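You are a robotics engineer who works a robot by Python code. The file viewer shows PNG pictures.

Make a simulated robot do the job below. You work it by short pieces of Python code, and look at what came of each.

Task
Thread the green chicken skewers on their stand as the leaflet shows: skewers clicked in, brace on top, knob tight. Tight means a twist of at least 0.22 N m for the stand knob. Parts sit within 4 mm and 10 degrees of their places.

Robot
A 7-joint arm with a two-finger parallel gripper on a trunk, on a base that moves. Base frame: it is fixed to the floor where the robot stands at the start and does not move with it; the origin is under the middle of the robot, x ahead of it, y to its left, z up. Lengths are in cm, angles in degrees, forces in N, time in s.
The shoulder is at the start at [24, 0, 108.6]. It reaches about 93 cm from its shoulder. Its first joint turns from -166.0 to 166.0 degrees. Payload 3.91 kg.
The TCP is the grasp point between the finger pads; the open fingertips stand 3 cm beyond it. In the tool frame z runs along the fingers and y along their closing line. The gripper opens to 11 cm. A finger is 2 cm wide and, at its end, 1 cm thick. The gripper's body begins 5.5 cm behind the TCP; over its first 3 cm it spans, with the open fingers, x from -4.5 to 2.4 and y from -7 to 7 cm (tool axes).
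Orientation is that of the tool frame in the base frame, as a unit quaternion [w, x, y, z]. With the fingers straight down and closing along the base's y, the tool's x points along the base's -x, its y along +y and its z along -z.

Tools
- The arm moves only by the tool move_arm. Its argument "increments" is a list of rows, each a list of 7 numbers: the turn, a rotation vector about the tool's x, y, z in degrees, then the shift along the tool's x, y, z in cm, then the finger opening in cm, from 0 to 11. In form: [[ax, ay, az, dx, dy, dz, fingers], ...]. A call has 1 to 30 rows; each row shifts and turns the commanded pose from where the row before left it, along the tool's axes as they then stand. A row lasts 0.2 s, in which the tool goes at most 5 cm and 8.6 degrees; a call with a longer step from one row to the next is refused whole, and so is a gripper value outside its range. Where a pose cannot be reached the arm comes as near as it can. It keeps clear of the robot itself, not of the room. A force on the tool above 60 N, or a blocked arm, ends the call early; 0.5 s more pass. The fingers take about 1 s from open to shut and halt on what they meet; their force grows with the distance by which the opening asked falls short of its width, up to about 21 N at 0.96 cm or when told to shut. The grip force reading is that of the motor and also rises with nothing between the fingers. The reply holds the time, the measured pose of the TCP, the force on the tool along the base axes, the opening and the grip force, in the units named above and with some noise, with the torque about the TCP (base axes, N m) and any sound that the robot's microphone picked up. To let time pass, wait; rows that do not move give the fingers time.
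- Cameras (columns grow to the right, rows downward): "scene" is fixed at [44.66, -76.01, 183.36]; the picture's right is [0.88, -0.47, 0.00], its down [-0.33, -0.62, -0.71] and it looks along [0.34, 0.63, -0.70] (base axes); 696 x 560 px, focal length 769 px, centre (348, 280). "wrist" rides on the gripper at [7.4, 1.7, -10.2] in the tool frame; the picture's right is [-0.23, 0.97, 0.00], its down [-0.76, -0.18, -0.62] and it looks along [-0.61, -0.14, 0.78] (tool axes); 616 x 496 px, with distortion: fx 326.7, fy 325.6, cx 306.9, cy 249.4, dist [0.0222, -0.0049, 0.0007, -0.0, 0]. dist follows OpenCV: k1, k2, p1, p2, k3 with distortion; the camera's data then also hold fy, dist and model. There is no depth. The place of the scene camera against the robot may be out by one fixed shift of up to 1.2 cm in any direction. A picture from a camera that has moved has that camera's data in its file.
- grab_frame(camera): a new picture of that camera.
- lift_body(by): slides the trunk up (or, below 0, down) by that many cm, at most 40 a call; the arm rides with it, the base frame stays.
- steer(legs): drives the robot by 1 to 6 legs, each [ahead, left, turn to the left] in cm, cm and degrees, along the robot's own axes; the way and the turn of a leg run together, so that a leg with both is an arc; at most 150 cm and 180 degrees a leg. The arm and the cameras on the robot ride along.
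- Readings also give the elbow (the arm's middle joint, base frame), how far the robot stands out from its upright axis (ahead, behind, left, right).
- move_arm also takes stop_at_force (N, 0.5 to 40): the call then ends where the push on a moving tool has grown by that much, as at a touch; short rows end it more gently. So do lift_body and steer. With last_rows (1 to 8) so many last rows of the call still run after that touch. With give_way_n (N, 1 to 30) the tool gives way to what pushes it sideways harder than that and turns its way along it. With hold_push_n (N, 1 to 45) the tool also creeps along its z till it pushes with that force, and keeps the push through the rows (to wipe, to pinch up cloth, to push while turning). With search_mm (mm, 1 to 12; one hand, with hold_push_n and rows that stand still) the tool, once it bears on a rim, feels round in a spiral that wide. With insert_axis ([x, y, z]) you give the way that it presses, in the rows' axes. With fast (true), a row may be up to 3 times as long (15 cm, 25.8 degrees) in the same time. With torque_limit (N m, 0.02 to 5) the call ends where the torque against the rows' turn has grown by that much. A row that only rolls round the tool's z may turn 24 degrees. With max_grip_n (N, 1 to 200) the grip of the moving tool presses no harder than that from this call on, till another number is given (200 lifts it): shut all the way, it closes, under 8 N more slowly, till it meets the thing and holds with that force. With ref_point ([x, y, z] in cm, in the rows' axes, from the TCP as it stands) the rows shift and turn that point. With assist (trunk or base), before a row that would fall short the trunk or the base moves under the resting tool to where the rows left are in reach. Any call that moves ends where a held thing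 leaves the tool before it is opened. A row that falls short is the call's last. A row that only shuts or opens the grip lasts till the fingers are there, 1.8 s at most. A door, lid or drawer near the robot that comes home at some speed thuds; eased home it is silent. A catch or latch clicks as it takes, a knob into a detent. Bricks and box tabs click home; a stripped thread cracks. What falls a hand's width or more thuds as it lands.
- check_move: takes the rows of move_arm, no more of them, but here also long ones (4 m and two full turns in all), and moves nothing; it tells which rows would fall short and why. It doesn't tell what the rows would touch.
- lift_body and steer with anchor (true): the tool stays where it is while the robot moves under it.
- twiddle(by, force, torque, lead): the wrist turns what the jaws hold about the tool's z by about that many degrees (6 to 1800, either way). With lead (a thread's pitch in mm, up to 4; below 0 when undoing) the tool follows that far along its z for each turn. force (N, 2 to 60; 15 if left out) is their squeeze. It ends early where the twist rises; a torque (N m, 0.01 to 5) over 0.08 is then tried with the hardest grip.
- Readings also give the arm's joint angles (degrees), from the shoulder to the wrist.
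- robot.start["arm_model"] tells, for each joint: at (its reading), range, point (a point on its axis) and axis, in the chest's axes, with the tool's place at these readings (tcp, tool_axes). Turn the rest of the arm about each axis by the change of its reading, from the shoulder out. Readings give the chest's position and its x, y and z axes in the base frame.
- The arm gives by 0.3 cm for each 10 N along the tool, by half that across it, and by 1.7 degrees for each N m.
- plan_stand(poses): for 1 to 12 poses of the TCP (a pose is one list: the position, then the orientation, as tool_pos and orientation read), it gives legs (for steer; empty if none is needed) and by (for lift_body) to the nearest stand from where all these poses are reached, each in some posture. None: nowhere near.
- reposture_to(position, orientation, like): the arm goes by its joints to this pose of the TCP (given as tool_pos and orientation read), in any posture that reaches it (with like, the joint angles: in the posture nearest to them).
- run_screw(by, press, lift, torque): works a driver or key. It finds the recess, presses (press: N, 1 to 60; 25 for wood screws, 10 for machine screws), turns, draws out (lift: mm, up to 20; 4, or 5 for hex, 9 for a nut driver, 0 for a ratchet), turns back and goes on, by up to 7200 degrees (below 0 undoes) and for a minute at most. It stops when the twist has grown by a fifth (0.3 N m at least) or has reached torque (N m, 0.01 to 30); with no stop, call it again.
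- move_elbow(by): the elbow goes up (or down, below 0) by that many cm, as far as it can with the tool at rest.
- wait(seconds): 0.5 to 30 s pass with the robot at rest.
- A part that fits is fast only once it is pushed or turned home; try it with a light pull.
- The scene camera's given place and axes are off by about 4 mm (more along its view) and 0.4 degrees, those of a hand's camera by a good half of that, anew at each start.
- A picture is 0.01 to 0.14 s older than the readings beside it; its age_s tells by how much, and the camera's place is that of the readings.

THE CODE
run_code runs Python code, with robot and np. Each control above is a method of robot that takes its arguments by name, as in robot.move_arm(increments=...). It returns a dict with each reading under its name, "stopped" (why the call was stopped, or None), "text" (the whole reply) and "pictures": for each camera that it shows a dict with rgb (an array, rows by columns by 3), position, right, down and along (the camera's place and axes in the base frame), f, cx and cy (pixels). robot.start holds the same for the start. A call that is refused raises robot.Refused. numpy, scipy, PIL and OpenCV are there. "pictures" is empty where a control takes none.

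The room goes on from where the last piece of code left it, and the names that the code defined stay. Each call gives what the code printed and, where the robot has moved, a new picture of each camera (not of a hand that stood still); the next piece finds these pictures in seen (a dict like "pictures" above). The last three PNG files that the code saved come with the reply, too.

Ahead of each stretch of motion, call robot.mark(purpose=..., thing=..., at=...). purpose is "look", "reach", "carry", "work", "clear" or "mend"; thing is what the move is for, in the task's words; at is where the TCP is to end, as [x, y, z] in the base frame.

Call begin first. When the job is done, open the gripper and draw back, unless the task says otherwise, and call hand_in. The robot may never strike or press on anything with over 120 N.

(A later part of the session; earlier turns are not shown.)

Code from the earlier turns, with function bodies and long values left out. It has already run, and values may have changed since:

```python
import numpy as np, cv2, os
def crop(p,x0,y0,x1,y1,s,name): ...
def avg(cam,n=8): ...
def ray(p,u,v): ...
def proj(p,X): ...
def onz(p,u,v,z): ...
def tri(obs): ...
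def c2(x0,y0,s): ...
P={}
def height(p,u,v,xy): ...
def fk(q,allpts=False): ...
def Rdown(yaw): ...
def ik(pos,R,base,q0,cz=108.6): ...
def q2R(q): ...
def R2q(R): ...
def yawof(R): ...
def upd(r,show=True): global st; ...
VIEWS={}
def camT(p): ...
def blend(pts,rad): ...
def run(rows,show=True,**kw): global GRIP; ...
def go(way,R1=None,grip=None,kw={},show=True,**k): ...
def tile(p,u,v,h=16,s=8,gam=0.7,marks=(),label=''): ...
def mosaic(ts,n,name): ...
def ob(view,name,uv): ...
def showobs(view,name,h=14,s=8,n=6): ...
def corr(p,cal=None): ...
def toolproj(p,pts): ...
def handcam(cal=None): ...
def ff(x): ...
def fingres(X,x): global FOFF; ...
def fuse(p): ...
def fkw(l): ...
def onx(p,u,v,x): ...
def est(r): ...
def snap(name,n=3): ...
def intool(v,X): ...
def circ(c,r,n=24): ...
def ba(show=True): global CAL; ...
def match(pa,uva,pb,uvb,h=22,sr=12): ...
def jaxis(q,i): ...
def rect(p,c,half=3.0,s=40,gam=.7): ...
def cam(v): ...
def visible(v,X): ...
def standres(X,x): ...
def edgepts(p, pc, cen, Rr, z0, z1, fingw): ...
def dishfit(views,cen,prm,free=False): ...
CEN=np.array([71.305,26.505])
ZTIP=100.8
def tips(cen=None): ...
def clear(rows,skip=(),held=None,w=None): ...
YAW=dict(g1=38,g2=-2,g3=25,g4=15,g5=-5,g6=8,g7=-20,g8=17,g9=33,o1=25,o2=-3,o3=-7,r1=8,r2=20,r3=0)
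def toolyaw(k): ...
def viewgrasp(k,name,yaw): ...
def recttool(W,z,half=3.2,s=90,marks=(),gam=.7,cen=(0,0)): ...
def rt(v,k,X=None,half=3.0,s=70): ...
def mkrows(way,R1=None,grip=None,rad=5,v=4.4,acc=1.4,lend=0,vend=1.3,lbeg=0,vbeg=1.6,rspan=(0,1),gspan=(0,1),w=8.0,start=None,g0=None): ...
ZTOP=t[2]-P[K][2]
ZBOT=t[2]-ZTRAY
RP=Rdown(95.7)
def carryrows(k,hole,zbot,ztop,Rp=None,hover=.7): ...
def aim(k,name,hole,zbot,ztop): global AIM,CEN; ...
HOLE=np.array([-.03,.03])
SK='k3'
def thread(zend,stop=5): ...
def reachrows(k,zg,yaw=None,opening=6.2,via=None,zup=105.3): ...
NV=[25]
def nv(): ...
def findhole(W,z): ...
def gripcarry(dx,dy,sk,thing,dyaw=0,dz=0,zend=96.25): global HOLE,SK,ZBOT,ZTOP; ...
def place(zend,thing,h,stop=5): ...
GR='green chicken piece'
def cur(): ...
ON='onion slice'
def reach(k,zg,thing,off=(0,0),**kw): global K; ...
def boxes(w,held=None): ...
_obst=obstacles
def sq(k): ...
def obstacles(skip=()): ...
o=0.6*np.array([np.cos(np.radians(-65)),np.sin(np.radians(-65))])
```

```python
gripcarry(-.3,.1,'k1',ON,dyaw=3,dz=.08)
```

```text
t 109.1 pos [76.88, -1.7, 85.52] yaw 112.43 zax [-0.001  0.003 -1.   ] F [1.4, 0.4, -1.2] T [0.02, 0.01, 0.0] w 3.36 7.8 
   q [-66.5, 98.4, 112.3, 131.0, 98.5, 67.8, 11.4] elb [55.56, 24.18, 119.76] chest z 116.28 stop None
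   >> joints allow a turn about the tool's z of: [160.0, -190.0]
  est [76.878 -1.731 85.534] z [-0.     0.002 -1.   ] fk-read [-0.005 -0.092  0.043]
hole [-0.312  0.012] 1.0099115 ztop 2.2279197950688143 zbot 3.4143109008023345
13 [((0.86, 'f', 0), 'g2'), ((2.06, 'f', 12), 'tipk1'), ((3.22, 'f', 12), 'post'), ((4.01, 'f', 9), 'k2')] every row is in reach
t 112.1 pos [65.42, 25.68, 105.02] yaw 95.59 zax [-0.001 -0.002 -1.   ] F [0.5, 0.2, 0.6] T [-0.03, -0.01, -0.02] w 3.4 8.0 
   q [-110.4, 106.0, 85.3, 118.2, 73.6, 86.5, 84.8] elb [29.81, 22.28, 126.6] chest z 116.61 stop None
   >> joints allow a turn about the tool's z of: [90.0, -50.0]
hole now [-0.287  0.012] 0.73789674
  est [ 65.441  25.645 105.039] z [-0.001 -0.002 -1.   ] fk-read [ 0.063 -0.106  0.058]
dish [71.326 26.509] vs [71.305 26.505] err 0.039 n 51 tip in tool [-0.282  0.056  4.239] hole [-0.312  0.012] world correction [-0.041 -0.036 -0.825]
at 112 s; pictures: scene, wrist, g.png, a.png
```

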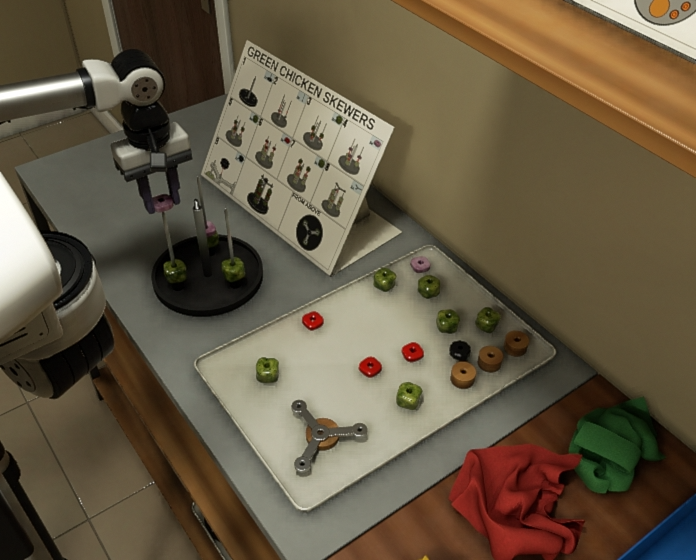

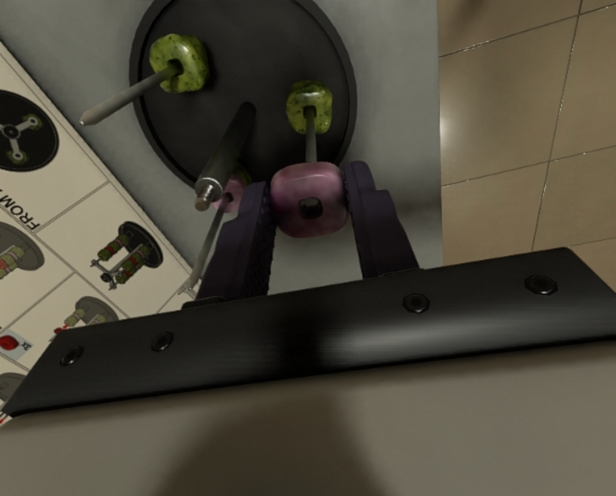

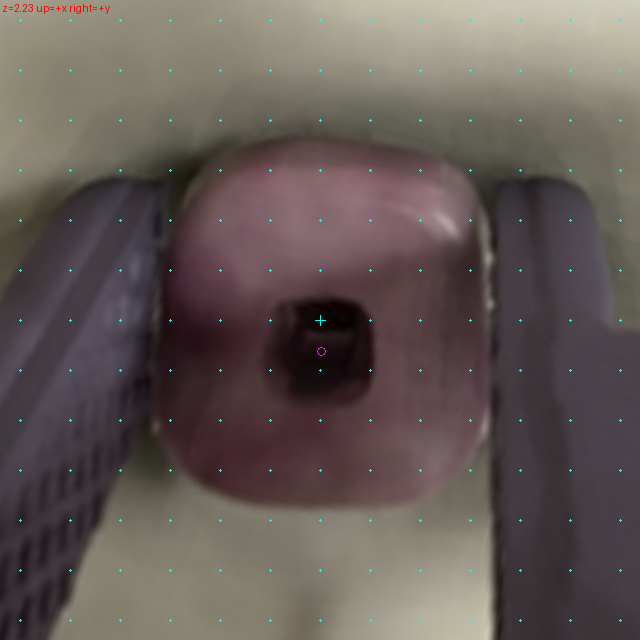

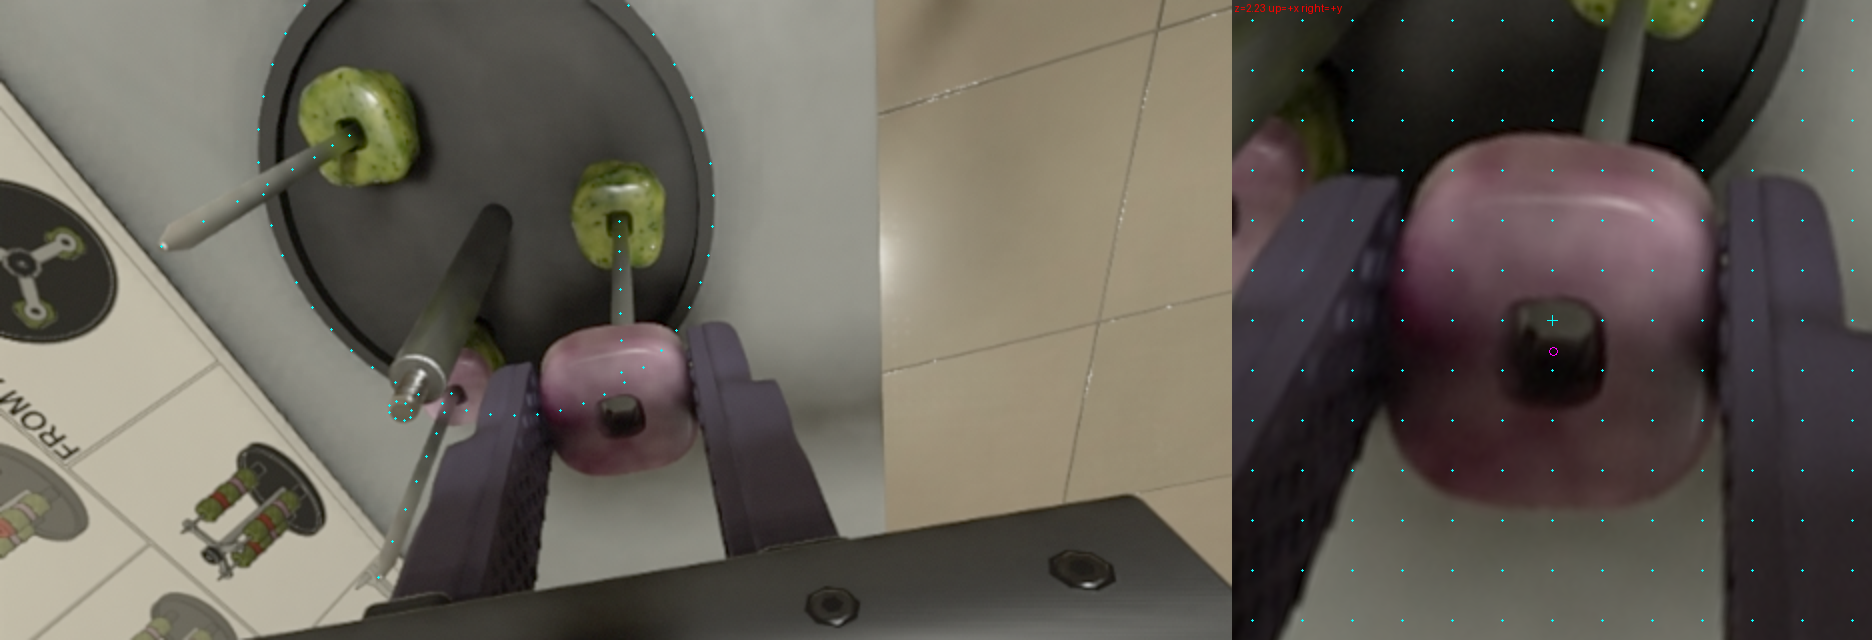

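```python
place(96.25,ON,1.15)
for v,uv in (('w13',(290,216)),('w13',(420,196)),('w13',(580,170)),('w9',(300,259)),('w9',(420,248))): print(v,onz(cam(v),*uv,81.9))
Sc=cam('S'); print(onz(Sc,560,335,81.9),onz(Sc,400,207,81.9))
def rows2(way,yaw,opening,rad):
    t,R=cur(); Lt=np.linalg.norm(np.diff([t]+list(way),axis=0),axis=1).sum(); f0=(105.3-t[2])/Lt
    return mkrows(way,Rdown(yaw),opening,rad=rad,rspan=(f0*.95,1-6.5/Lt),gspan=(f0*.9,f0+3/Lt),lend=3.5)
K='o3'; t,R=cur(); X=np.r_[P[K][:2],85.65]
way=[np.r_[t[:2],105.9],[79.5,16,105.3],[95,8.5,99],X+[0,0,7],X]
rows=rows2(way,88,5.4,[2,3,6,3]); print(len(rows),clear(rows,skip=(K,SK)),robot.check_move(increments=rows)['text'])
S5_=avg('scene',4); tile(S5_,160,150,h=90,s=6).save('a.png')
```

```text
t 116.4 pos [65.48, 25.7, 96.2] yaw 95.68 zax [-0.001 -0.002 -1.   ] F [-0.3, 0.4, -0.1] T [-0.01, 0.03, 0.06] w 3.4 7.9 
   q [-109.1, 100.2, 95.6, 120.1, 83.8, 80.1, 82.7] elb [29.58, 23.26, 122.54] chest z 116.61 stop None
   >> joints allow a turn about the tool's z of: [90.0, -210.0]
t 117.1 pos [65.48, 25.7, 96.19] yaw 95.68 zax [-0.001 -0.002 -1.   ] F [-0.3, 0.0, -0.4] T [0.01, -0.01, -0.01] w 4.44 0.0 
   q [-109.1, 100.2, 95.6, 120.1, 83.8, 80.1, 82.7] elb [29.58, 23.26, 122.54] chest z 116.61 stop None
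   >> mean force: [0.25, 0.01, -0.02]
   >> joints allow a turn about the tool's z of: [90.0, -210.0]
  est [65.451 25.666 96.228] z [-0.001 -0.001 -1.   ] fk-read [-0.087 -0.102  0.115]
w13 [119.429 -16.532  81.9  ]
w13 [118.052  -5.453  81.9  ]
w13 [116.438   6.622  81.9  ]
w9 [118.971 -15.252  81.9  ]
w9 [117.302  -3.792  81.9  ]
[120.163 -15.451  81.9  ] [113.667  27.792  81.9  ]
21 [((0.58, 'up', 17), 'wall'), ((1.25, 'body', 0), 'tipk1'), ((1.41, 'f', 1), 'post'), ((1.42, 'f', 6), 'k2')] every row is in reach
at 117 s; pictures: scene, wrist, p.png, a.png
```

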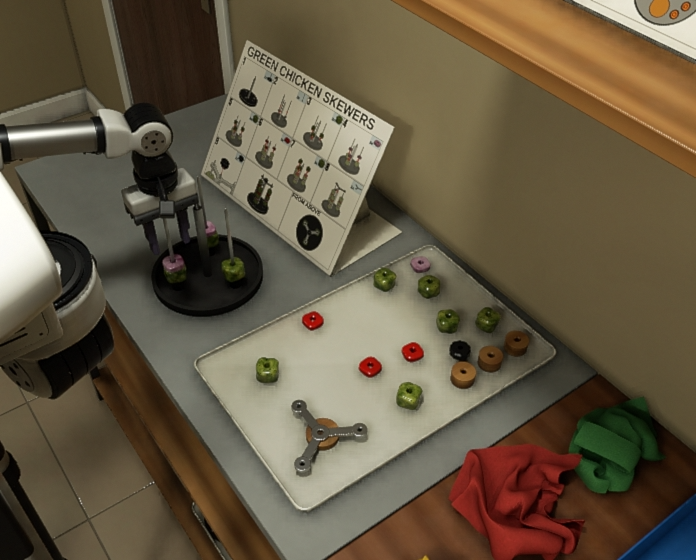

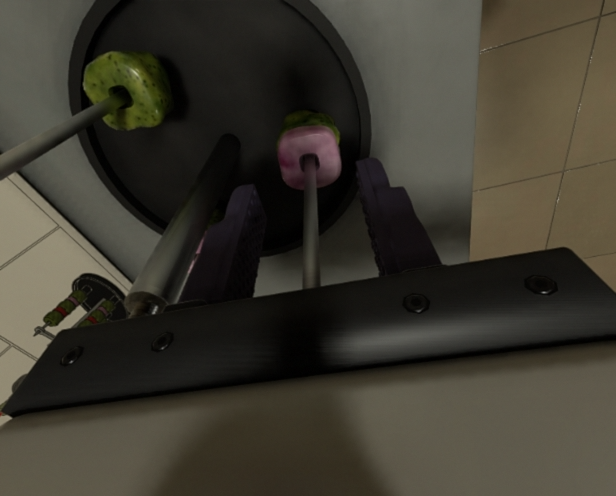

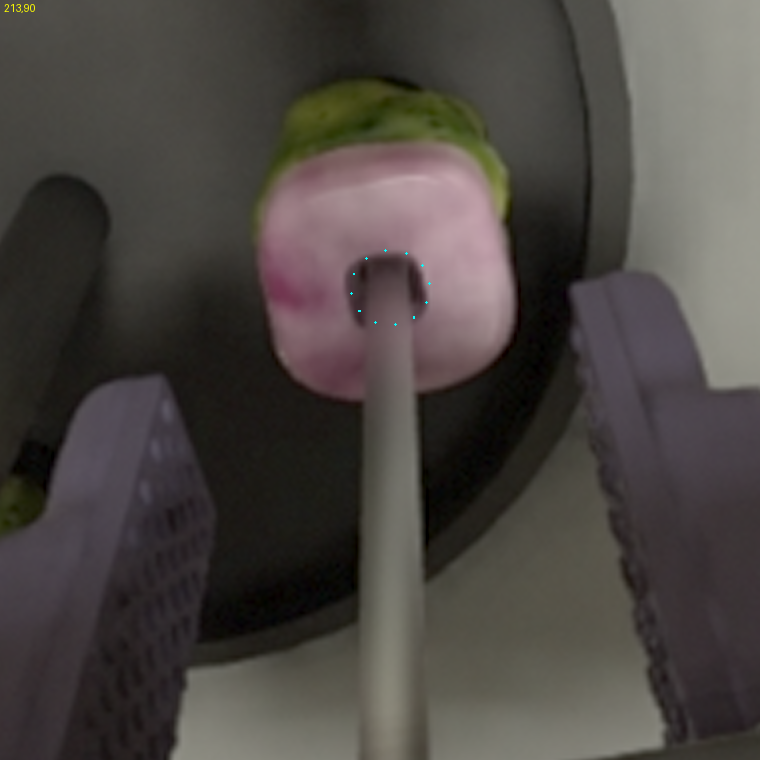

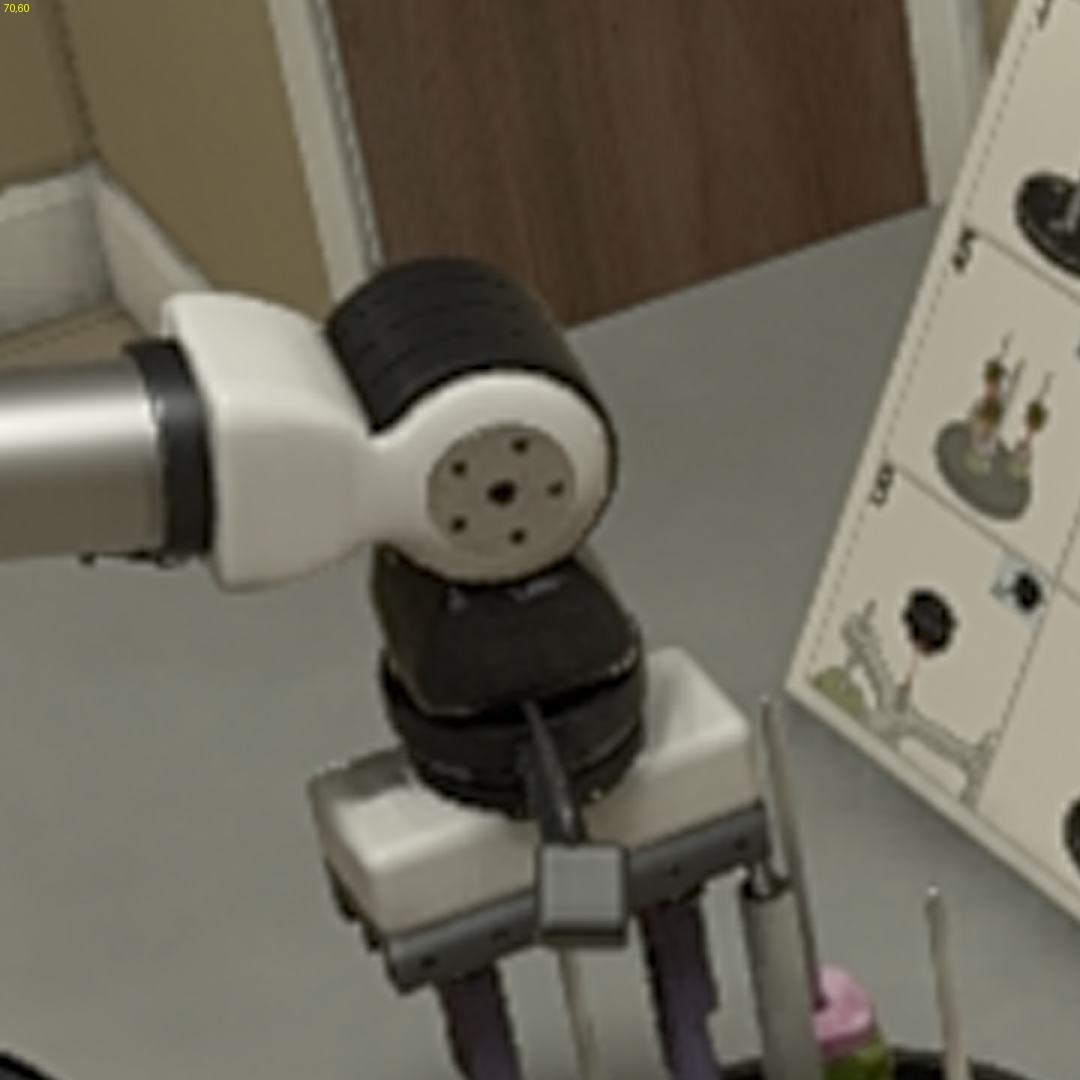

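```python
hc=handcam()
for uv in ((570,248),(62,331),(3,412)): print(onx(hc,*uv,2.3),onx(hc,*uv,2.4))
t,R=cur(); c=corr(S5_)
box=[[x,y,z] for x in (2.3,-2.3) for y in (-6,6) for z in (-5.5,-10)]
tile(S5_,160,190,h=55,s=9,marks=list(proj(c,np.array(box)@R.T+t))).save('a.png')
```

```text
[ 2.3    5.519 -5.435] [ 2.4    5.439 -5.536]
[ 2.3   -5.4   -5.448] [ 2.4   -5.255 -5.548]
[ 2.3   -5.397 -7.309] [ 2.4   -5.252 -7.371]
at 117 s; pictures: a.png
```

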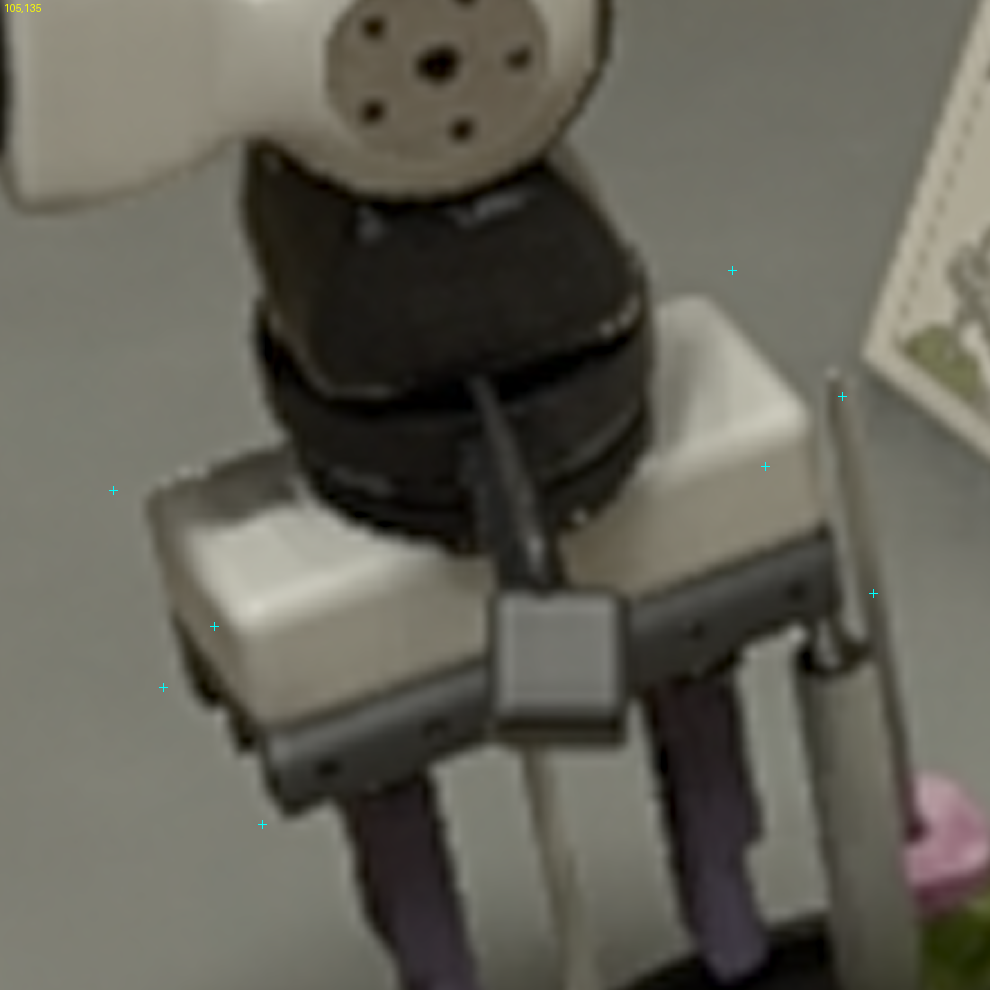

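```python
def boxes(w,held=None):
    hw=max(5.7,w/2+1.6)
    Bx=[('body',[-2.5,-hw,-10.5],[2.5,hw,-5.5]),('box',[-4.8,-4,-11],[0,4,-5.5]),('wr',[-4.8,-4.8,-26],[4.8,4.8,-10]),('cam',[5,-.5,-15],[12,4.5,-8.5])]
    for s in (1,-1):
        a=sorted([s*w/2,s*(w/2+1.1)]); Bx.append(('f',[-1.05,a[0],.35],[1.05,a[1],3.1]))
        a=sorted([s*w/2,s*(w/2+1.55)]); Bx.append(('f',[-1.3,a[0],-5.5],[1.3,a[1],.35]))
    if held: Bx.append(('held',[-held[0],-held[0],held[1]],[held[0],held[0],held[2]]))
    return Bx
def obstacles(skip=()):
    return [(n,sq(n),0.) if n in YAW else ((n,p-[1.05,0,0],r) if n=='wall' else (n,p,r)) for n,p,r in _obst(skip)]
def gorows(rows,X,thing):
    cl=clear(rows,skip=(K,SK)); ck=robot.check_move(increments=rows)['text']; print(len(rows),cl,ck)
    assert cl[0][0][0]>.55 and 'every row' in ck
    robot.mark(purpose='reach',thing=thing,at=[float(x) for x in X])
    run(rows)
    W=snap(nv()); t,R=cur(); h,sc=findhole(W,t[2]-P[K][2]); print('hole',h,sc)
    recttool(W,t[2]-P[K][2],s=120,marks=[h]).save('a.png')
rows=rows2(way,85,5.4,[2,3,6,3])
gorows(rows,X,ON)
```

```text
21 [((1.25, 'box', 0), 'tipk1'), ((1.41, 'f', 1), 'post'), ((1.42, 'f', 6), 'k2'), ((1.44, 'body', 17), 'wall')] every row is in reach
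t 121.8 pos [107.58, 10.45, 85.53] yaw 85.22 zax [-0.001  0.004 -1.   ] F [0.1, -0.3, 0.6] T [-0.01, 0.0, -0.01] w 5.41 0.0 
   q [-33.0, 86.8, 104.1, 49.0, 83.4, 77.4, 87.5] elb [72.09, 11.19, 113.6] chest z 116.61 stop None
   >> joints allow a turn about the tool's z of: [80.0, -260.0]
  est [107.57   10.374  85.588] z [-0.001  0.005 -1.   ] fk-read [-0.029 -0.227  0.174]
hole [-0.037 -0.088] 0.93349266
at 122 s; pictures: scene, wrist, a.png
```

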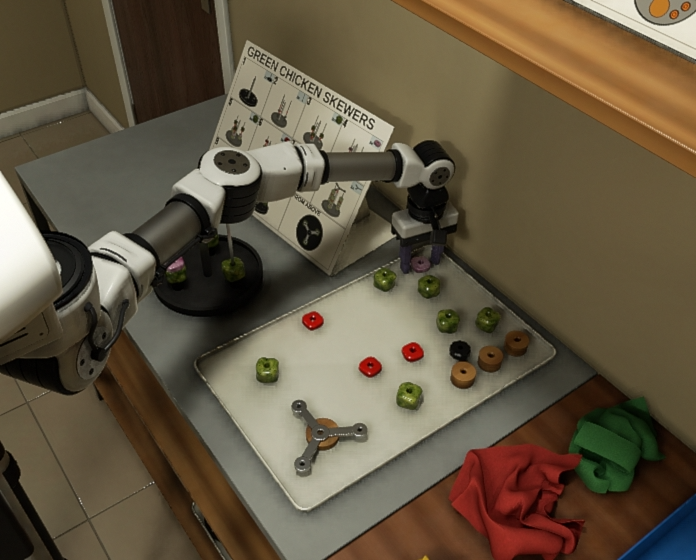

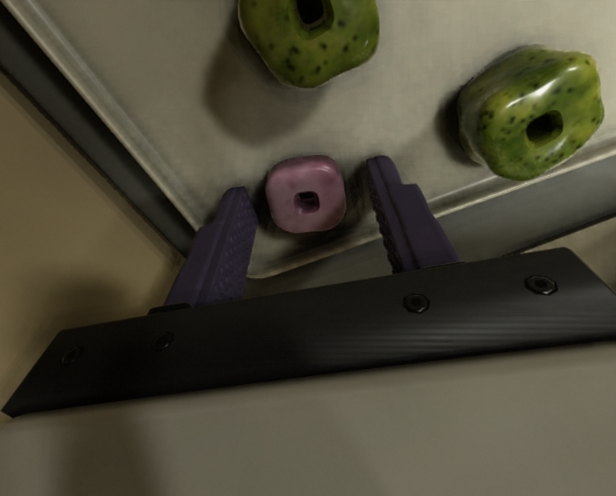

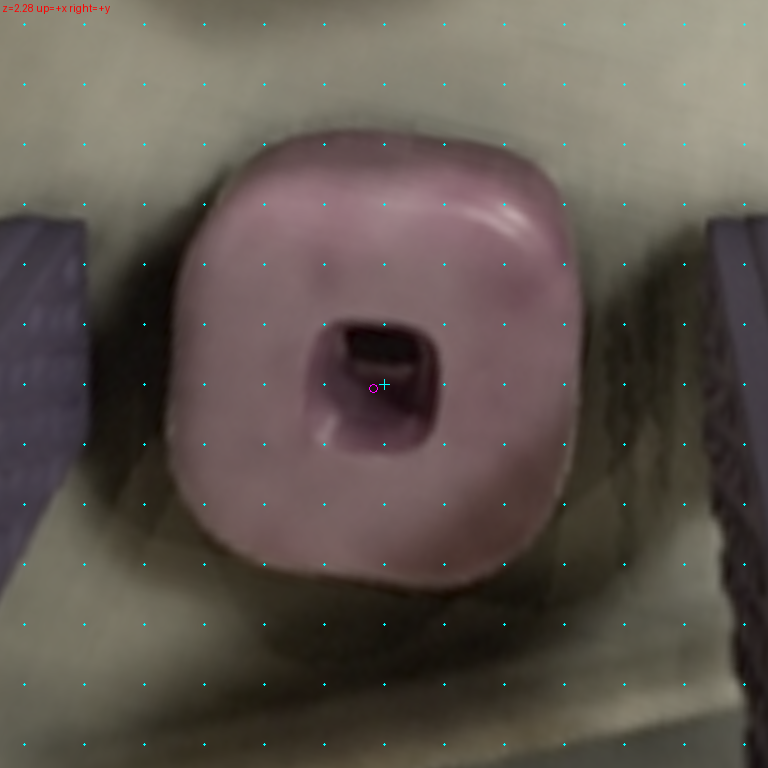

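```python
VIA=[None]
def carryrows(k,hole,zbot,ztop,Rp=None,hover=.7):
    t,R=cur(); Rp=RP if Rp is None else Rp
    T=tips()[k]; X=T+[0,0,hover]-Rp@np.array([hole[0],hole[1],zbot]); zc=ZTIP+zbot+1.7
    a=t if VIA[0] is None else np.array(VIA[0],float)
    d=X[:2]-a[:2]; L=np.linalg.norm(d); d/=L
    s=min([(q[:2]-a[:2])@d for q in list(tips().values())+[np.r_[CEN,0]] if abs(np.cross(np.r_[d,0],np.r_[q[:2]-a[:2],0])[2])<6.5])
    way=[t+[0,0,6.0]]+([] if VIA[0] is None else [a])+[np.r_[a[:2]+d*(s-6.5),zc],np.r_[X[:2]-d*1.5,zc],X]
    rad=[3.5]+([] if VIA[0] is None else [6])+[4,1.5]; VIA[0]=None
    return mkrows(way,Rp,0,rad=rad,lbeg=1.0,rspan=(.15,.85),lend=1.0),X
VIA[0]=[94,9.5,98.5]
gripcarry(-.03,-.09,'k2',ON,dyaw=2)
```

```text
t 123.4 pos [107.75, 10.27, 85.58] yaw 83.03 zax [-0.004  0.002 -1.   ] F [0.8, 0.4, -0.5] T [-0.01, -0.01, 0.02] w 3.34 7.0 
   q [-32.7, 86.6, 104.0, 48.2, 83.3, 77.5, 90.1] elb [72.5, 11.42, 113.43] chest z 116.61 stop None
   >> joints allow a turn about the tool's z of: [80.0, -260.0]
  est [107.712  10.282  85.588] z [-0.004  0.003 -1.   ] fk-read [-0.113  0.036  0.025]
hole [-0.087 -0.013] 0.8269285 ztop 2.2798790839777325 zbot 3.46839476721982
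14 [((1.32, 'body', 0), 'wall'), ((1.86, 'f', 12), 'tipk2'), ((2.38, 'held', 1), 'g6'), ((3.18, 'f', 0), 'g4')] every row is in reach
t 126.7 pos [74.81, 21.86, 104.73] yaw 95.51 zax [ 0. -0. -1.] F [0.0, -0.8, -0.2] T [0.0, -0.02, -0.02] w 3.34 7.6 
   q [-94.8, 107.1, 88.0, 112.9, 73.4, 85.2, 74.9] elb [38.36, 24.48, 127.42] chest z 116.61 stop None
   >> joints allow a turn about the tool's z of: [100.0, -50.0]
hole now [-0.087 -0.013] 1.1671107
  est [ 74.757  21.821 104.746] z [-0. -0. -1.] fk-read [-0.158 -0.118  0.047]
dish [71.376 26.43 ] vs [71.305 26.505] err 0.017 n 58 tip in tool [ 0.272 -0.095  3.946] hole [-0.087 -0.013] world correction [ 0.117 -0.35  -0.477]
at 127 s; pictures: scene, wrist, g.png, a.png
```

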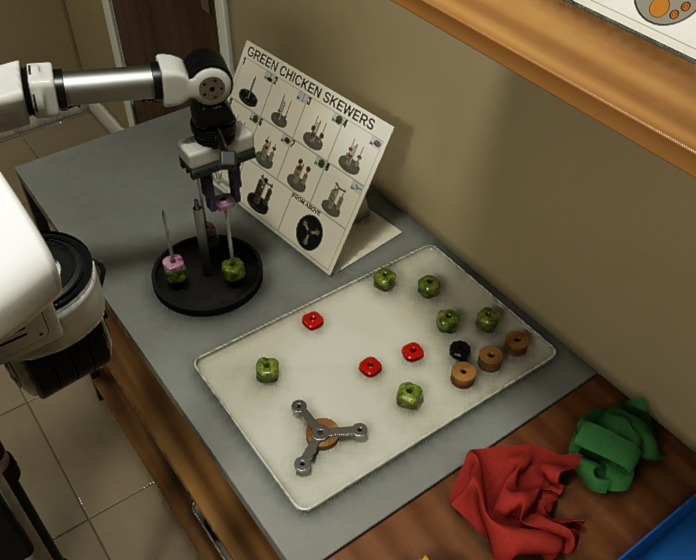

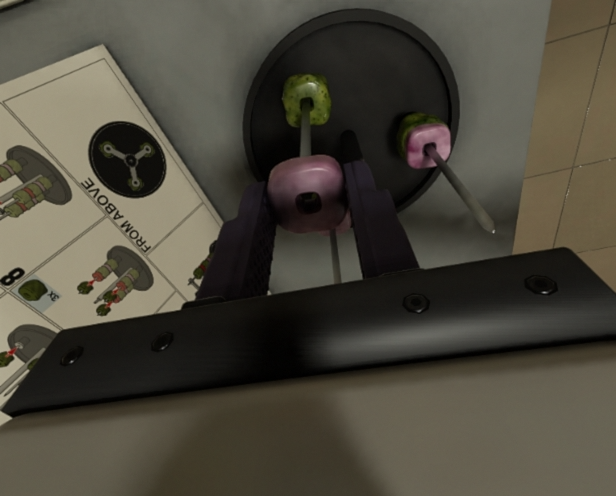

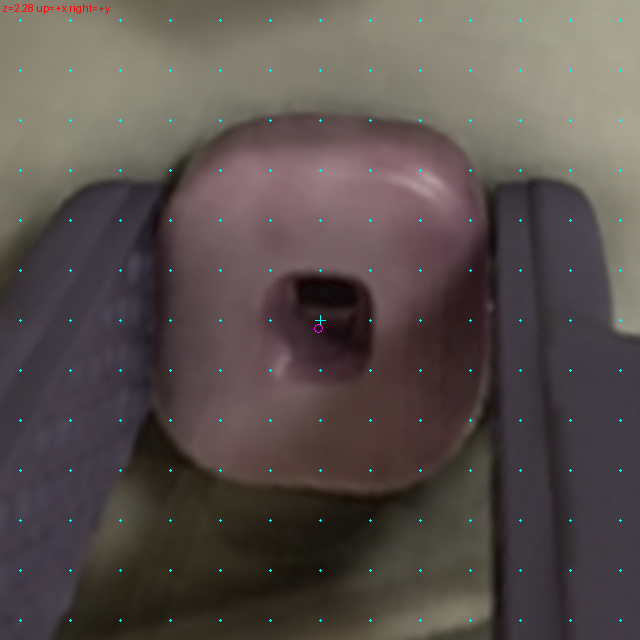

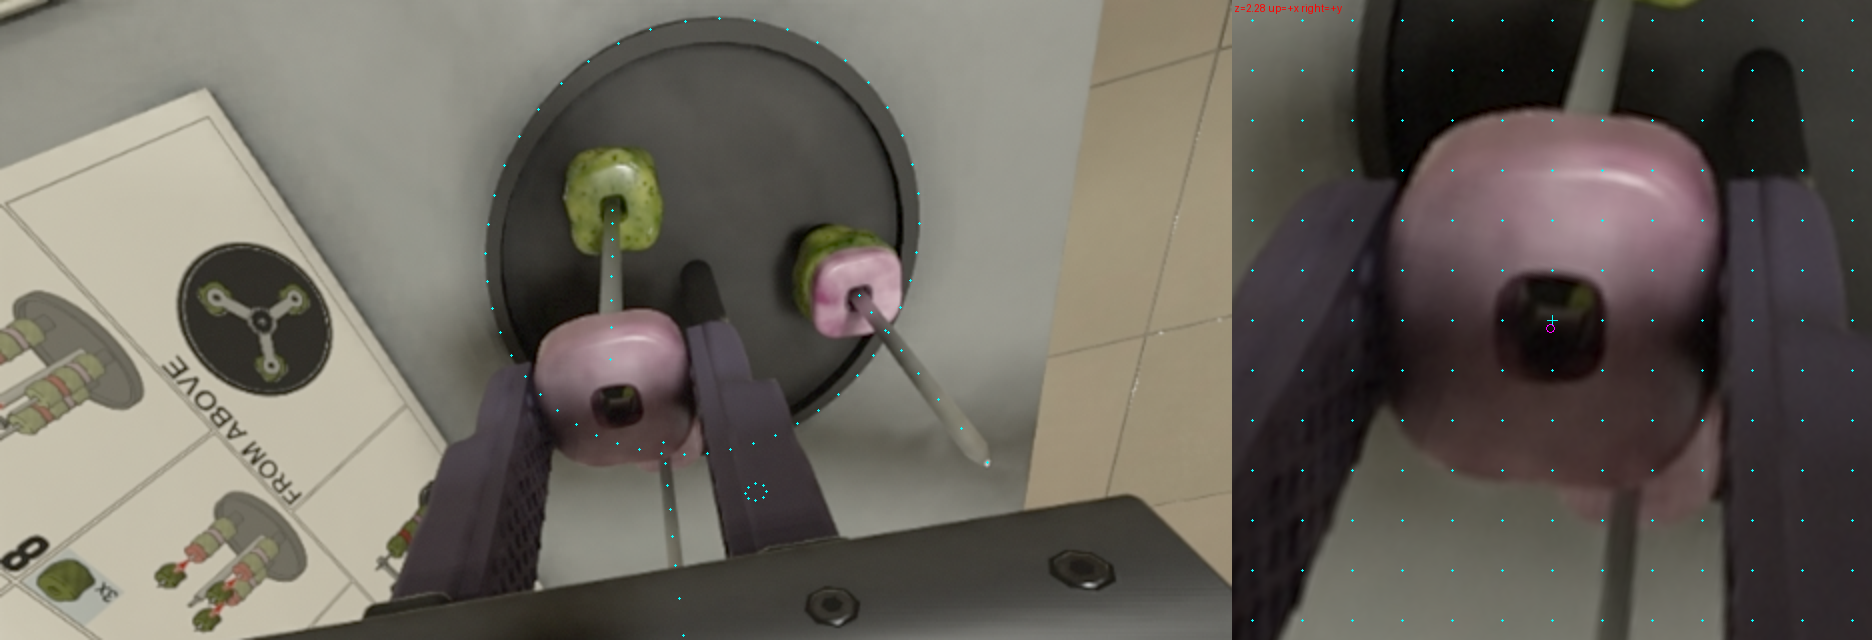

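```python
def thread(zend,stop=5):
    t,R=cur(); dw=AIM['dw']; D=t[2]-zend; d0=.25 if np.linalg.norm(dw[:2])<.2 else .08
    rows=[[0,0,0,*(R.T@[dw[0],dw[1],-d0]),0]]; n=int(np.ceil((D-d0)/.5))
    rows+=[[0,0,0,*(R.T@[0,0,-(D-d0)/n]),0]]*n
    return run([[float(x) for x in r] for r in rows],stop_at_force=stop)
place(96.25,ON,1.15)
reach('g2',86.5,GR)
```

```text
t 129.1 pos [74.88, 21.65, 101.27] yaw 95.68 zax [-0.002  0.001 -1.   ] F [-2.1, 2.4, -1.0] T [0.07, 0.03, -0.03] w 3.34 7.7 
   q [-93.9, 105.0, 91.7, 114.3, 77.1, 82.5, 73.3] elb [39.19, 25.05, 125.35] chest z 116.61 stop stopped in row 10: the force on the tool changed by as much as was asked; the commanded pose now lies on the row's line, as far along as the tool got
   >> joints allow a turn about the tool's z of: [100.0, -90.0]
   >> stopped in row 10: the force on the tool changed by as much as was asked; the commanded pose now lies on the row's line, as far along as the tool got
Traceback (most recent call last):
  File "code61", line 7, in <module>
    place(96.25,ON,1.15)
    ~~~~~^^^^^^^^^^^^^^^
  File "code48", line 5, in place
    if r['stopped'] is not None and t[2]>zend+.9: raise RuntimeError('stopped early')
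                                                  ^^^^^^^^^^^^^^^^^^^^^^^^^^^^^^^^^^^
RuntimeError: stopped early
at 129 s; pictures: scene, wrist
```

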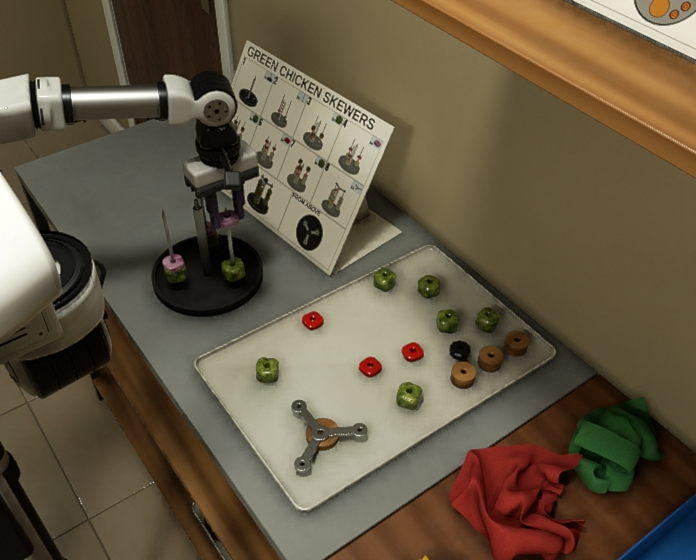

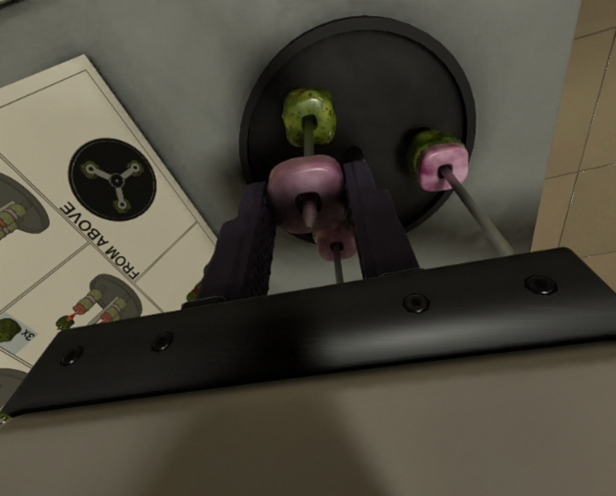

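```python
aim(SK,nv(),HOLE,ZBOT,ZTOP)
W=VIEWS['w%d'%NV[0]]; t,R=cur(); tt=R.T@(tips(AIM['cen'])[SK]-t); hc=handcam()
tile(W,308,200,h=50,s=9,gam=.6,marks=[proj(hc,tt),proj(hc,[HOLE[0],HOLE[1],tt[2]])]).save('b.png')
```

```text
est [ 74.863  21.57  101.285] z [-0.002  0.002 -1.   ] fk-read [-0.051 -0.24   0.045]
dish [71.304 26.531] vs [71.305 26.505] err 0.014 n 63 tip in tool [-0.092  0.048  0.485] hole [-0.087 -0.013] world correction [-0.056 -0.008  2.983]
at 129 s; pictures: a.png, b.png
```

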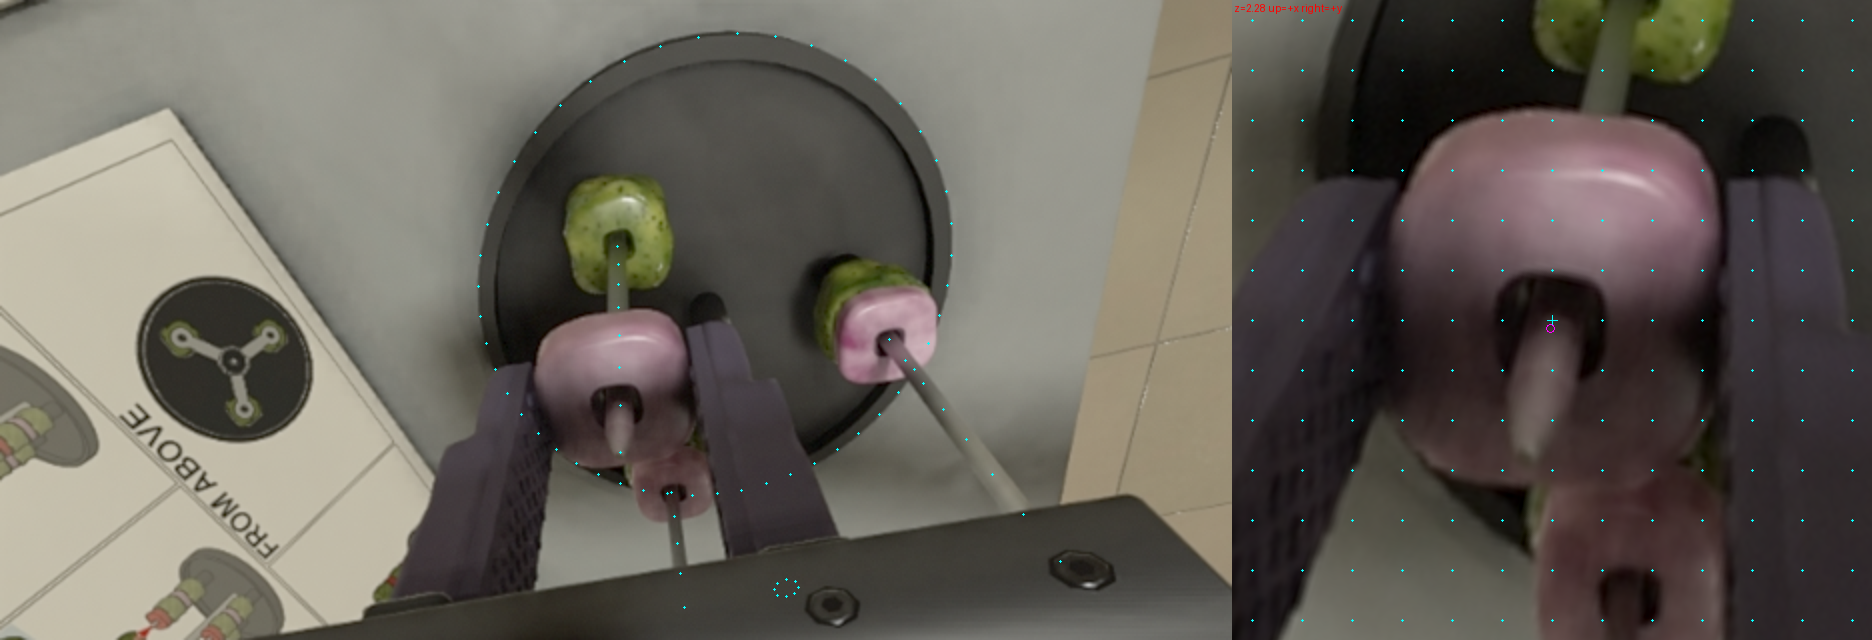

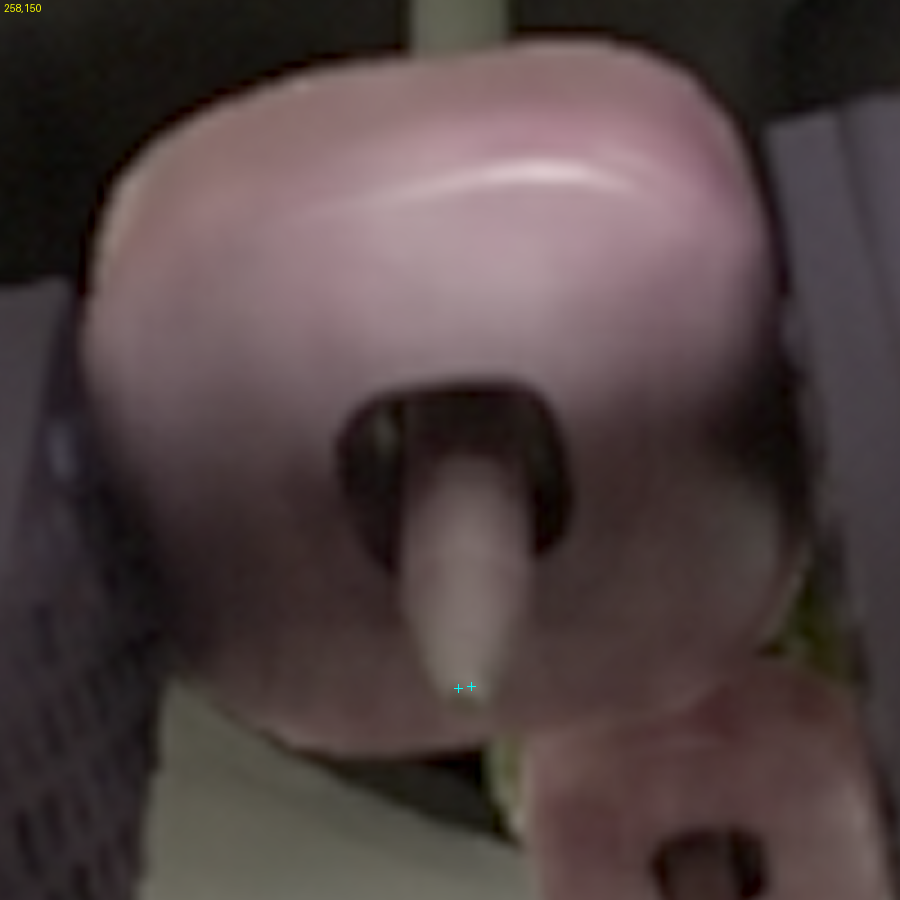

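```python
AIM['dw']=np.array([-.09,.08,0])
place(96.25,ON,1.15,stop=6)
reach('g2',86.5,GR)
```

```text
t 131.7 pos [74.67, 21.52, 96.11] yaw 95.68 zax [ 0.001  0.002 -1.   ] F [1.0, 2.5, 0.4] T [0.08, -0.01, 0.02] w 3.34 7.1 
   q [-93.2, 101.5, 97.2, 115.1, 82.6, 78.7, 72.1] elb [39.38, 25.52, 123.44] chest z 116.61 stop None
   >> joints allow a turn about the tool's z of: [100.0, -180.0]
t 132.5 pos [74.62, 21.42, 96.14] yaw 95.68 zax [ 0.003  0.003 -1.   ] F [-0.8, 0.7, -0.2] T [0.0, -0.03, -0.03] w 4.46 0.1 
   q [-93.3, 101.5, 97.2, 115.3, 82.6, 78.7, 72.0] elb [39.38, 25.52, 123.44] chest z 116.61 stop None
   >> mean force: [0.67, 1.95, 0.54]
   >> joints allow a turn about the tool's z of: [100.0, -180.0]
  est [74.624 21.381 96.165] z [ 0.001  0.002 -1.   ] fk-read [ 0.011 -0.117  0.076]
15 [((1.2, 'body', 0), 'tipk2'), ((1.98, 'box', 0), 'post'), ((4.13, 'body', 0), 'k1'), ((5.0, 'f', 14), 'b1')] every row is in reach
t 135.9 pos [71.55, -0.08, 86.72] yaw 60.00 zax [ 0.002  0.001 -1.   ] F [-0.1, -0.5, 0.4] T [-0.04, 0.0, -0.02] w 6.21 0.0 
   q [-77.0, 96.3, 110.8, 139.3, 101.9, 71.7, 65.2] elb [49.11, 25.61, 119.3] chest z 116.61 stop None
   >> joints allow a turn about the tool's z of: [110.0, -250.0]
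  est [71.573 -0.121 86.754] z [ 0.001  0.    -1.   ] fk-read [ 0.069 -0.123  0.101]
hole [0.213 0.162] 0.41757655
at 136 s; pictures: scene, wrist, p.png, a.png
```

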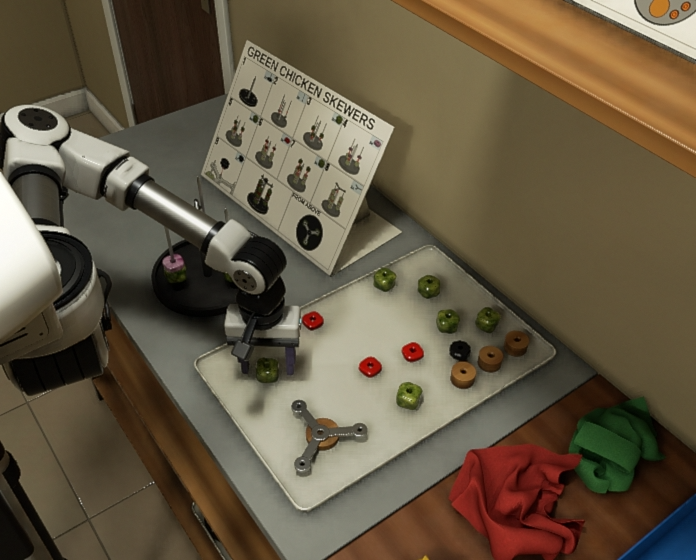

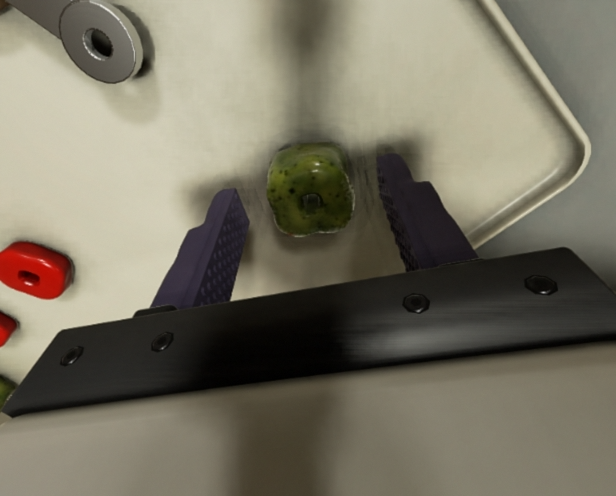

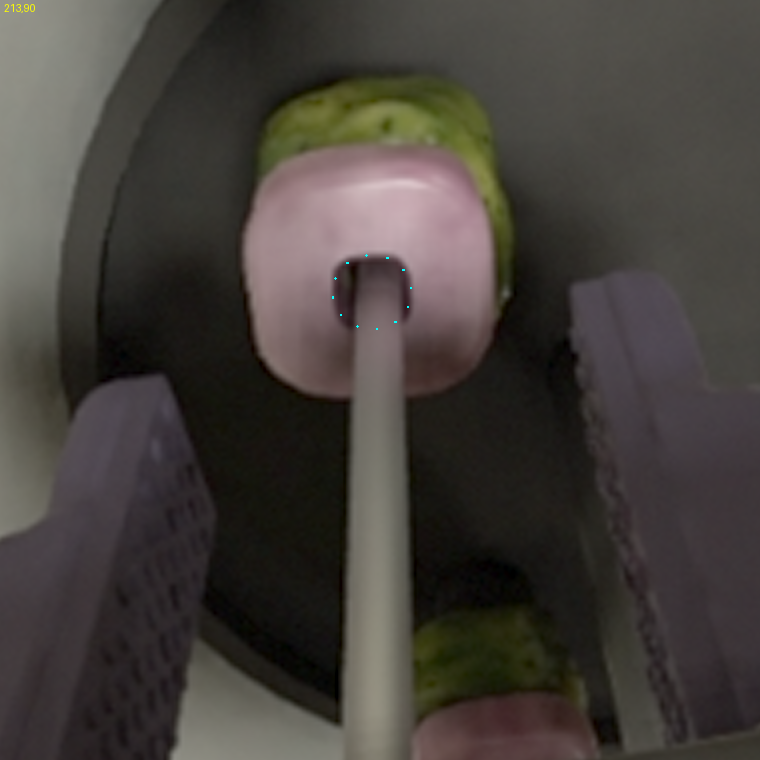

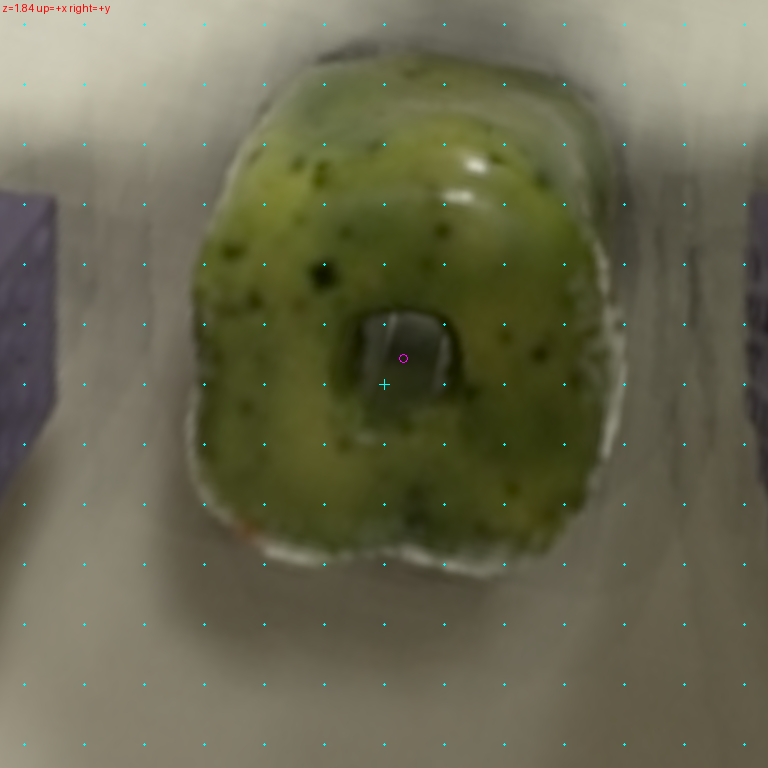

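```python
gripcarry(.1,.12,'k1',GR,dz=.25)
```

```text
t 138.4 pos [71.5, -0.12, 86.61] yaw 60.00 zax [ 0.001 -0.002 -1.   ] F [-0.6, 0.0, 0.0] T [0.01, 0.0, 0.0] w 3.54 7.8 
   q [-77.1, 96.1, 111.3, 139.5, 102.4, 71.5, 65.0] elb [49.14, 25.78, 119.26] chest z 116.61 stop None
   >> joints allow a turn about the tool's z of: [110.0, -250.0]
  est [71.469 -0.174 86.593] z [ 0.    -0.002 -1.   ] fk-read [-0.093 -0.162 -0.05 ]
hole [-0.037  0.012] 0.4182293 ztop 1.6834857666805618 zbot 4.473485766680554
12 [((2.74, 'f', 11), 'tipk1'), ((3.8, 'held', 11), 'post'), ((5.0, 'held', 0), 'b1'), ((5.4, 'f', 8), 'k2')] every row is in reach
t 141.3 pos [65.48, 26.14, 105.84] yaw 95.68 zax [-0.004 -0.002 -1.   ] F [1.1, 0.4, -0.4] T [0.0, 0.02, 0.0] w 3.54 8.0 
   q [-110.5, 107.2, 84.6, 117.0, 72.1, 87.0, 85.7] elb [29.64, 21.89, 127.37] chest z 116.17 stop None
   >> joints allow a turn about the tool's z of: [90.0, -40.0]
hole now [-0.162 -0.013] 0.98761976
  est [ 65.491  26.145 105.804] z [-0.003 -0.002 -1.   ] fk-read [ 0.033  0.016 -0.107]
dish [71.406 26.617] vs [71.305 26.505] err 0.016 n 50 tip in tool [0.108 0.052 5.005] hole [-0.037  0.012] world correction [-0.026 -0.15  -0.531]
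at 141 s; pictures: scene, wrist, g.png, a.png
```

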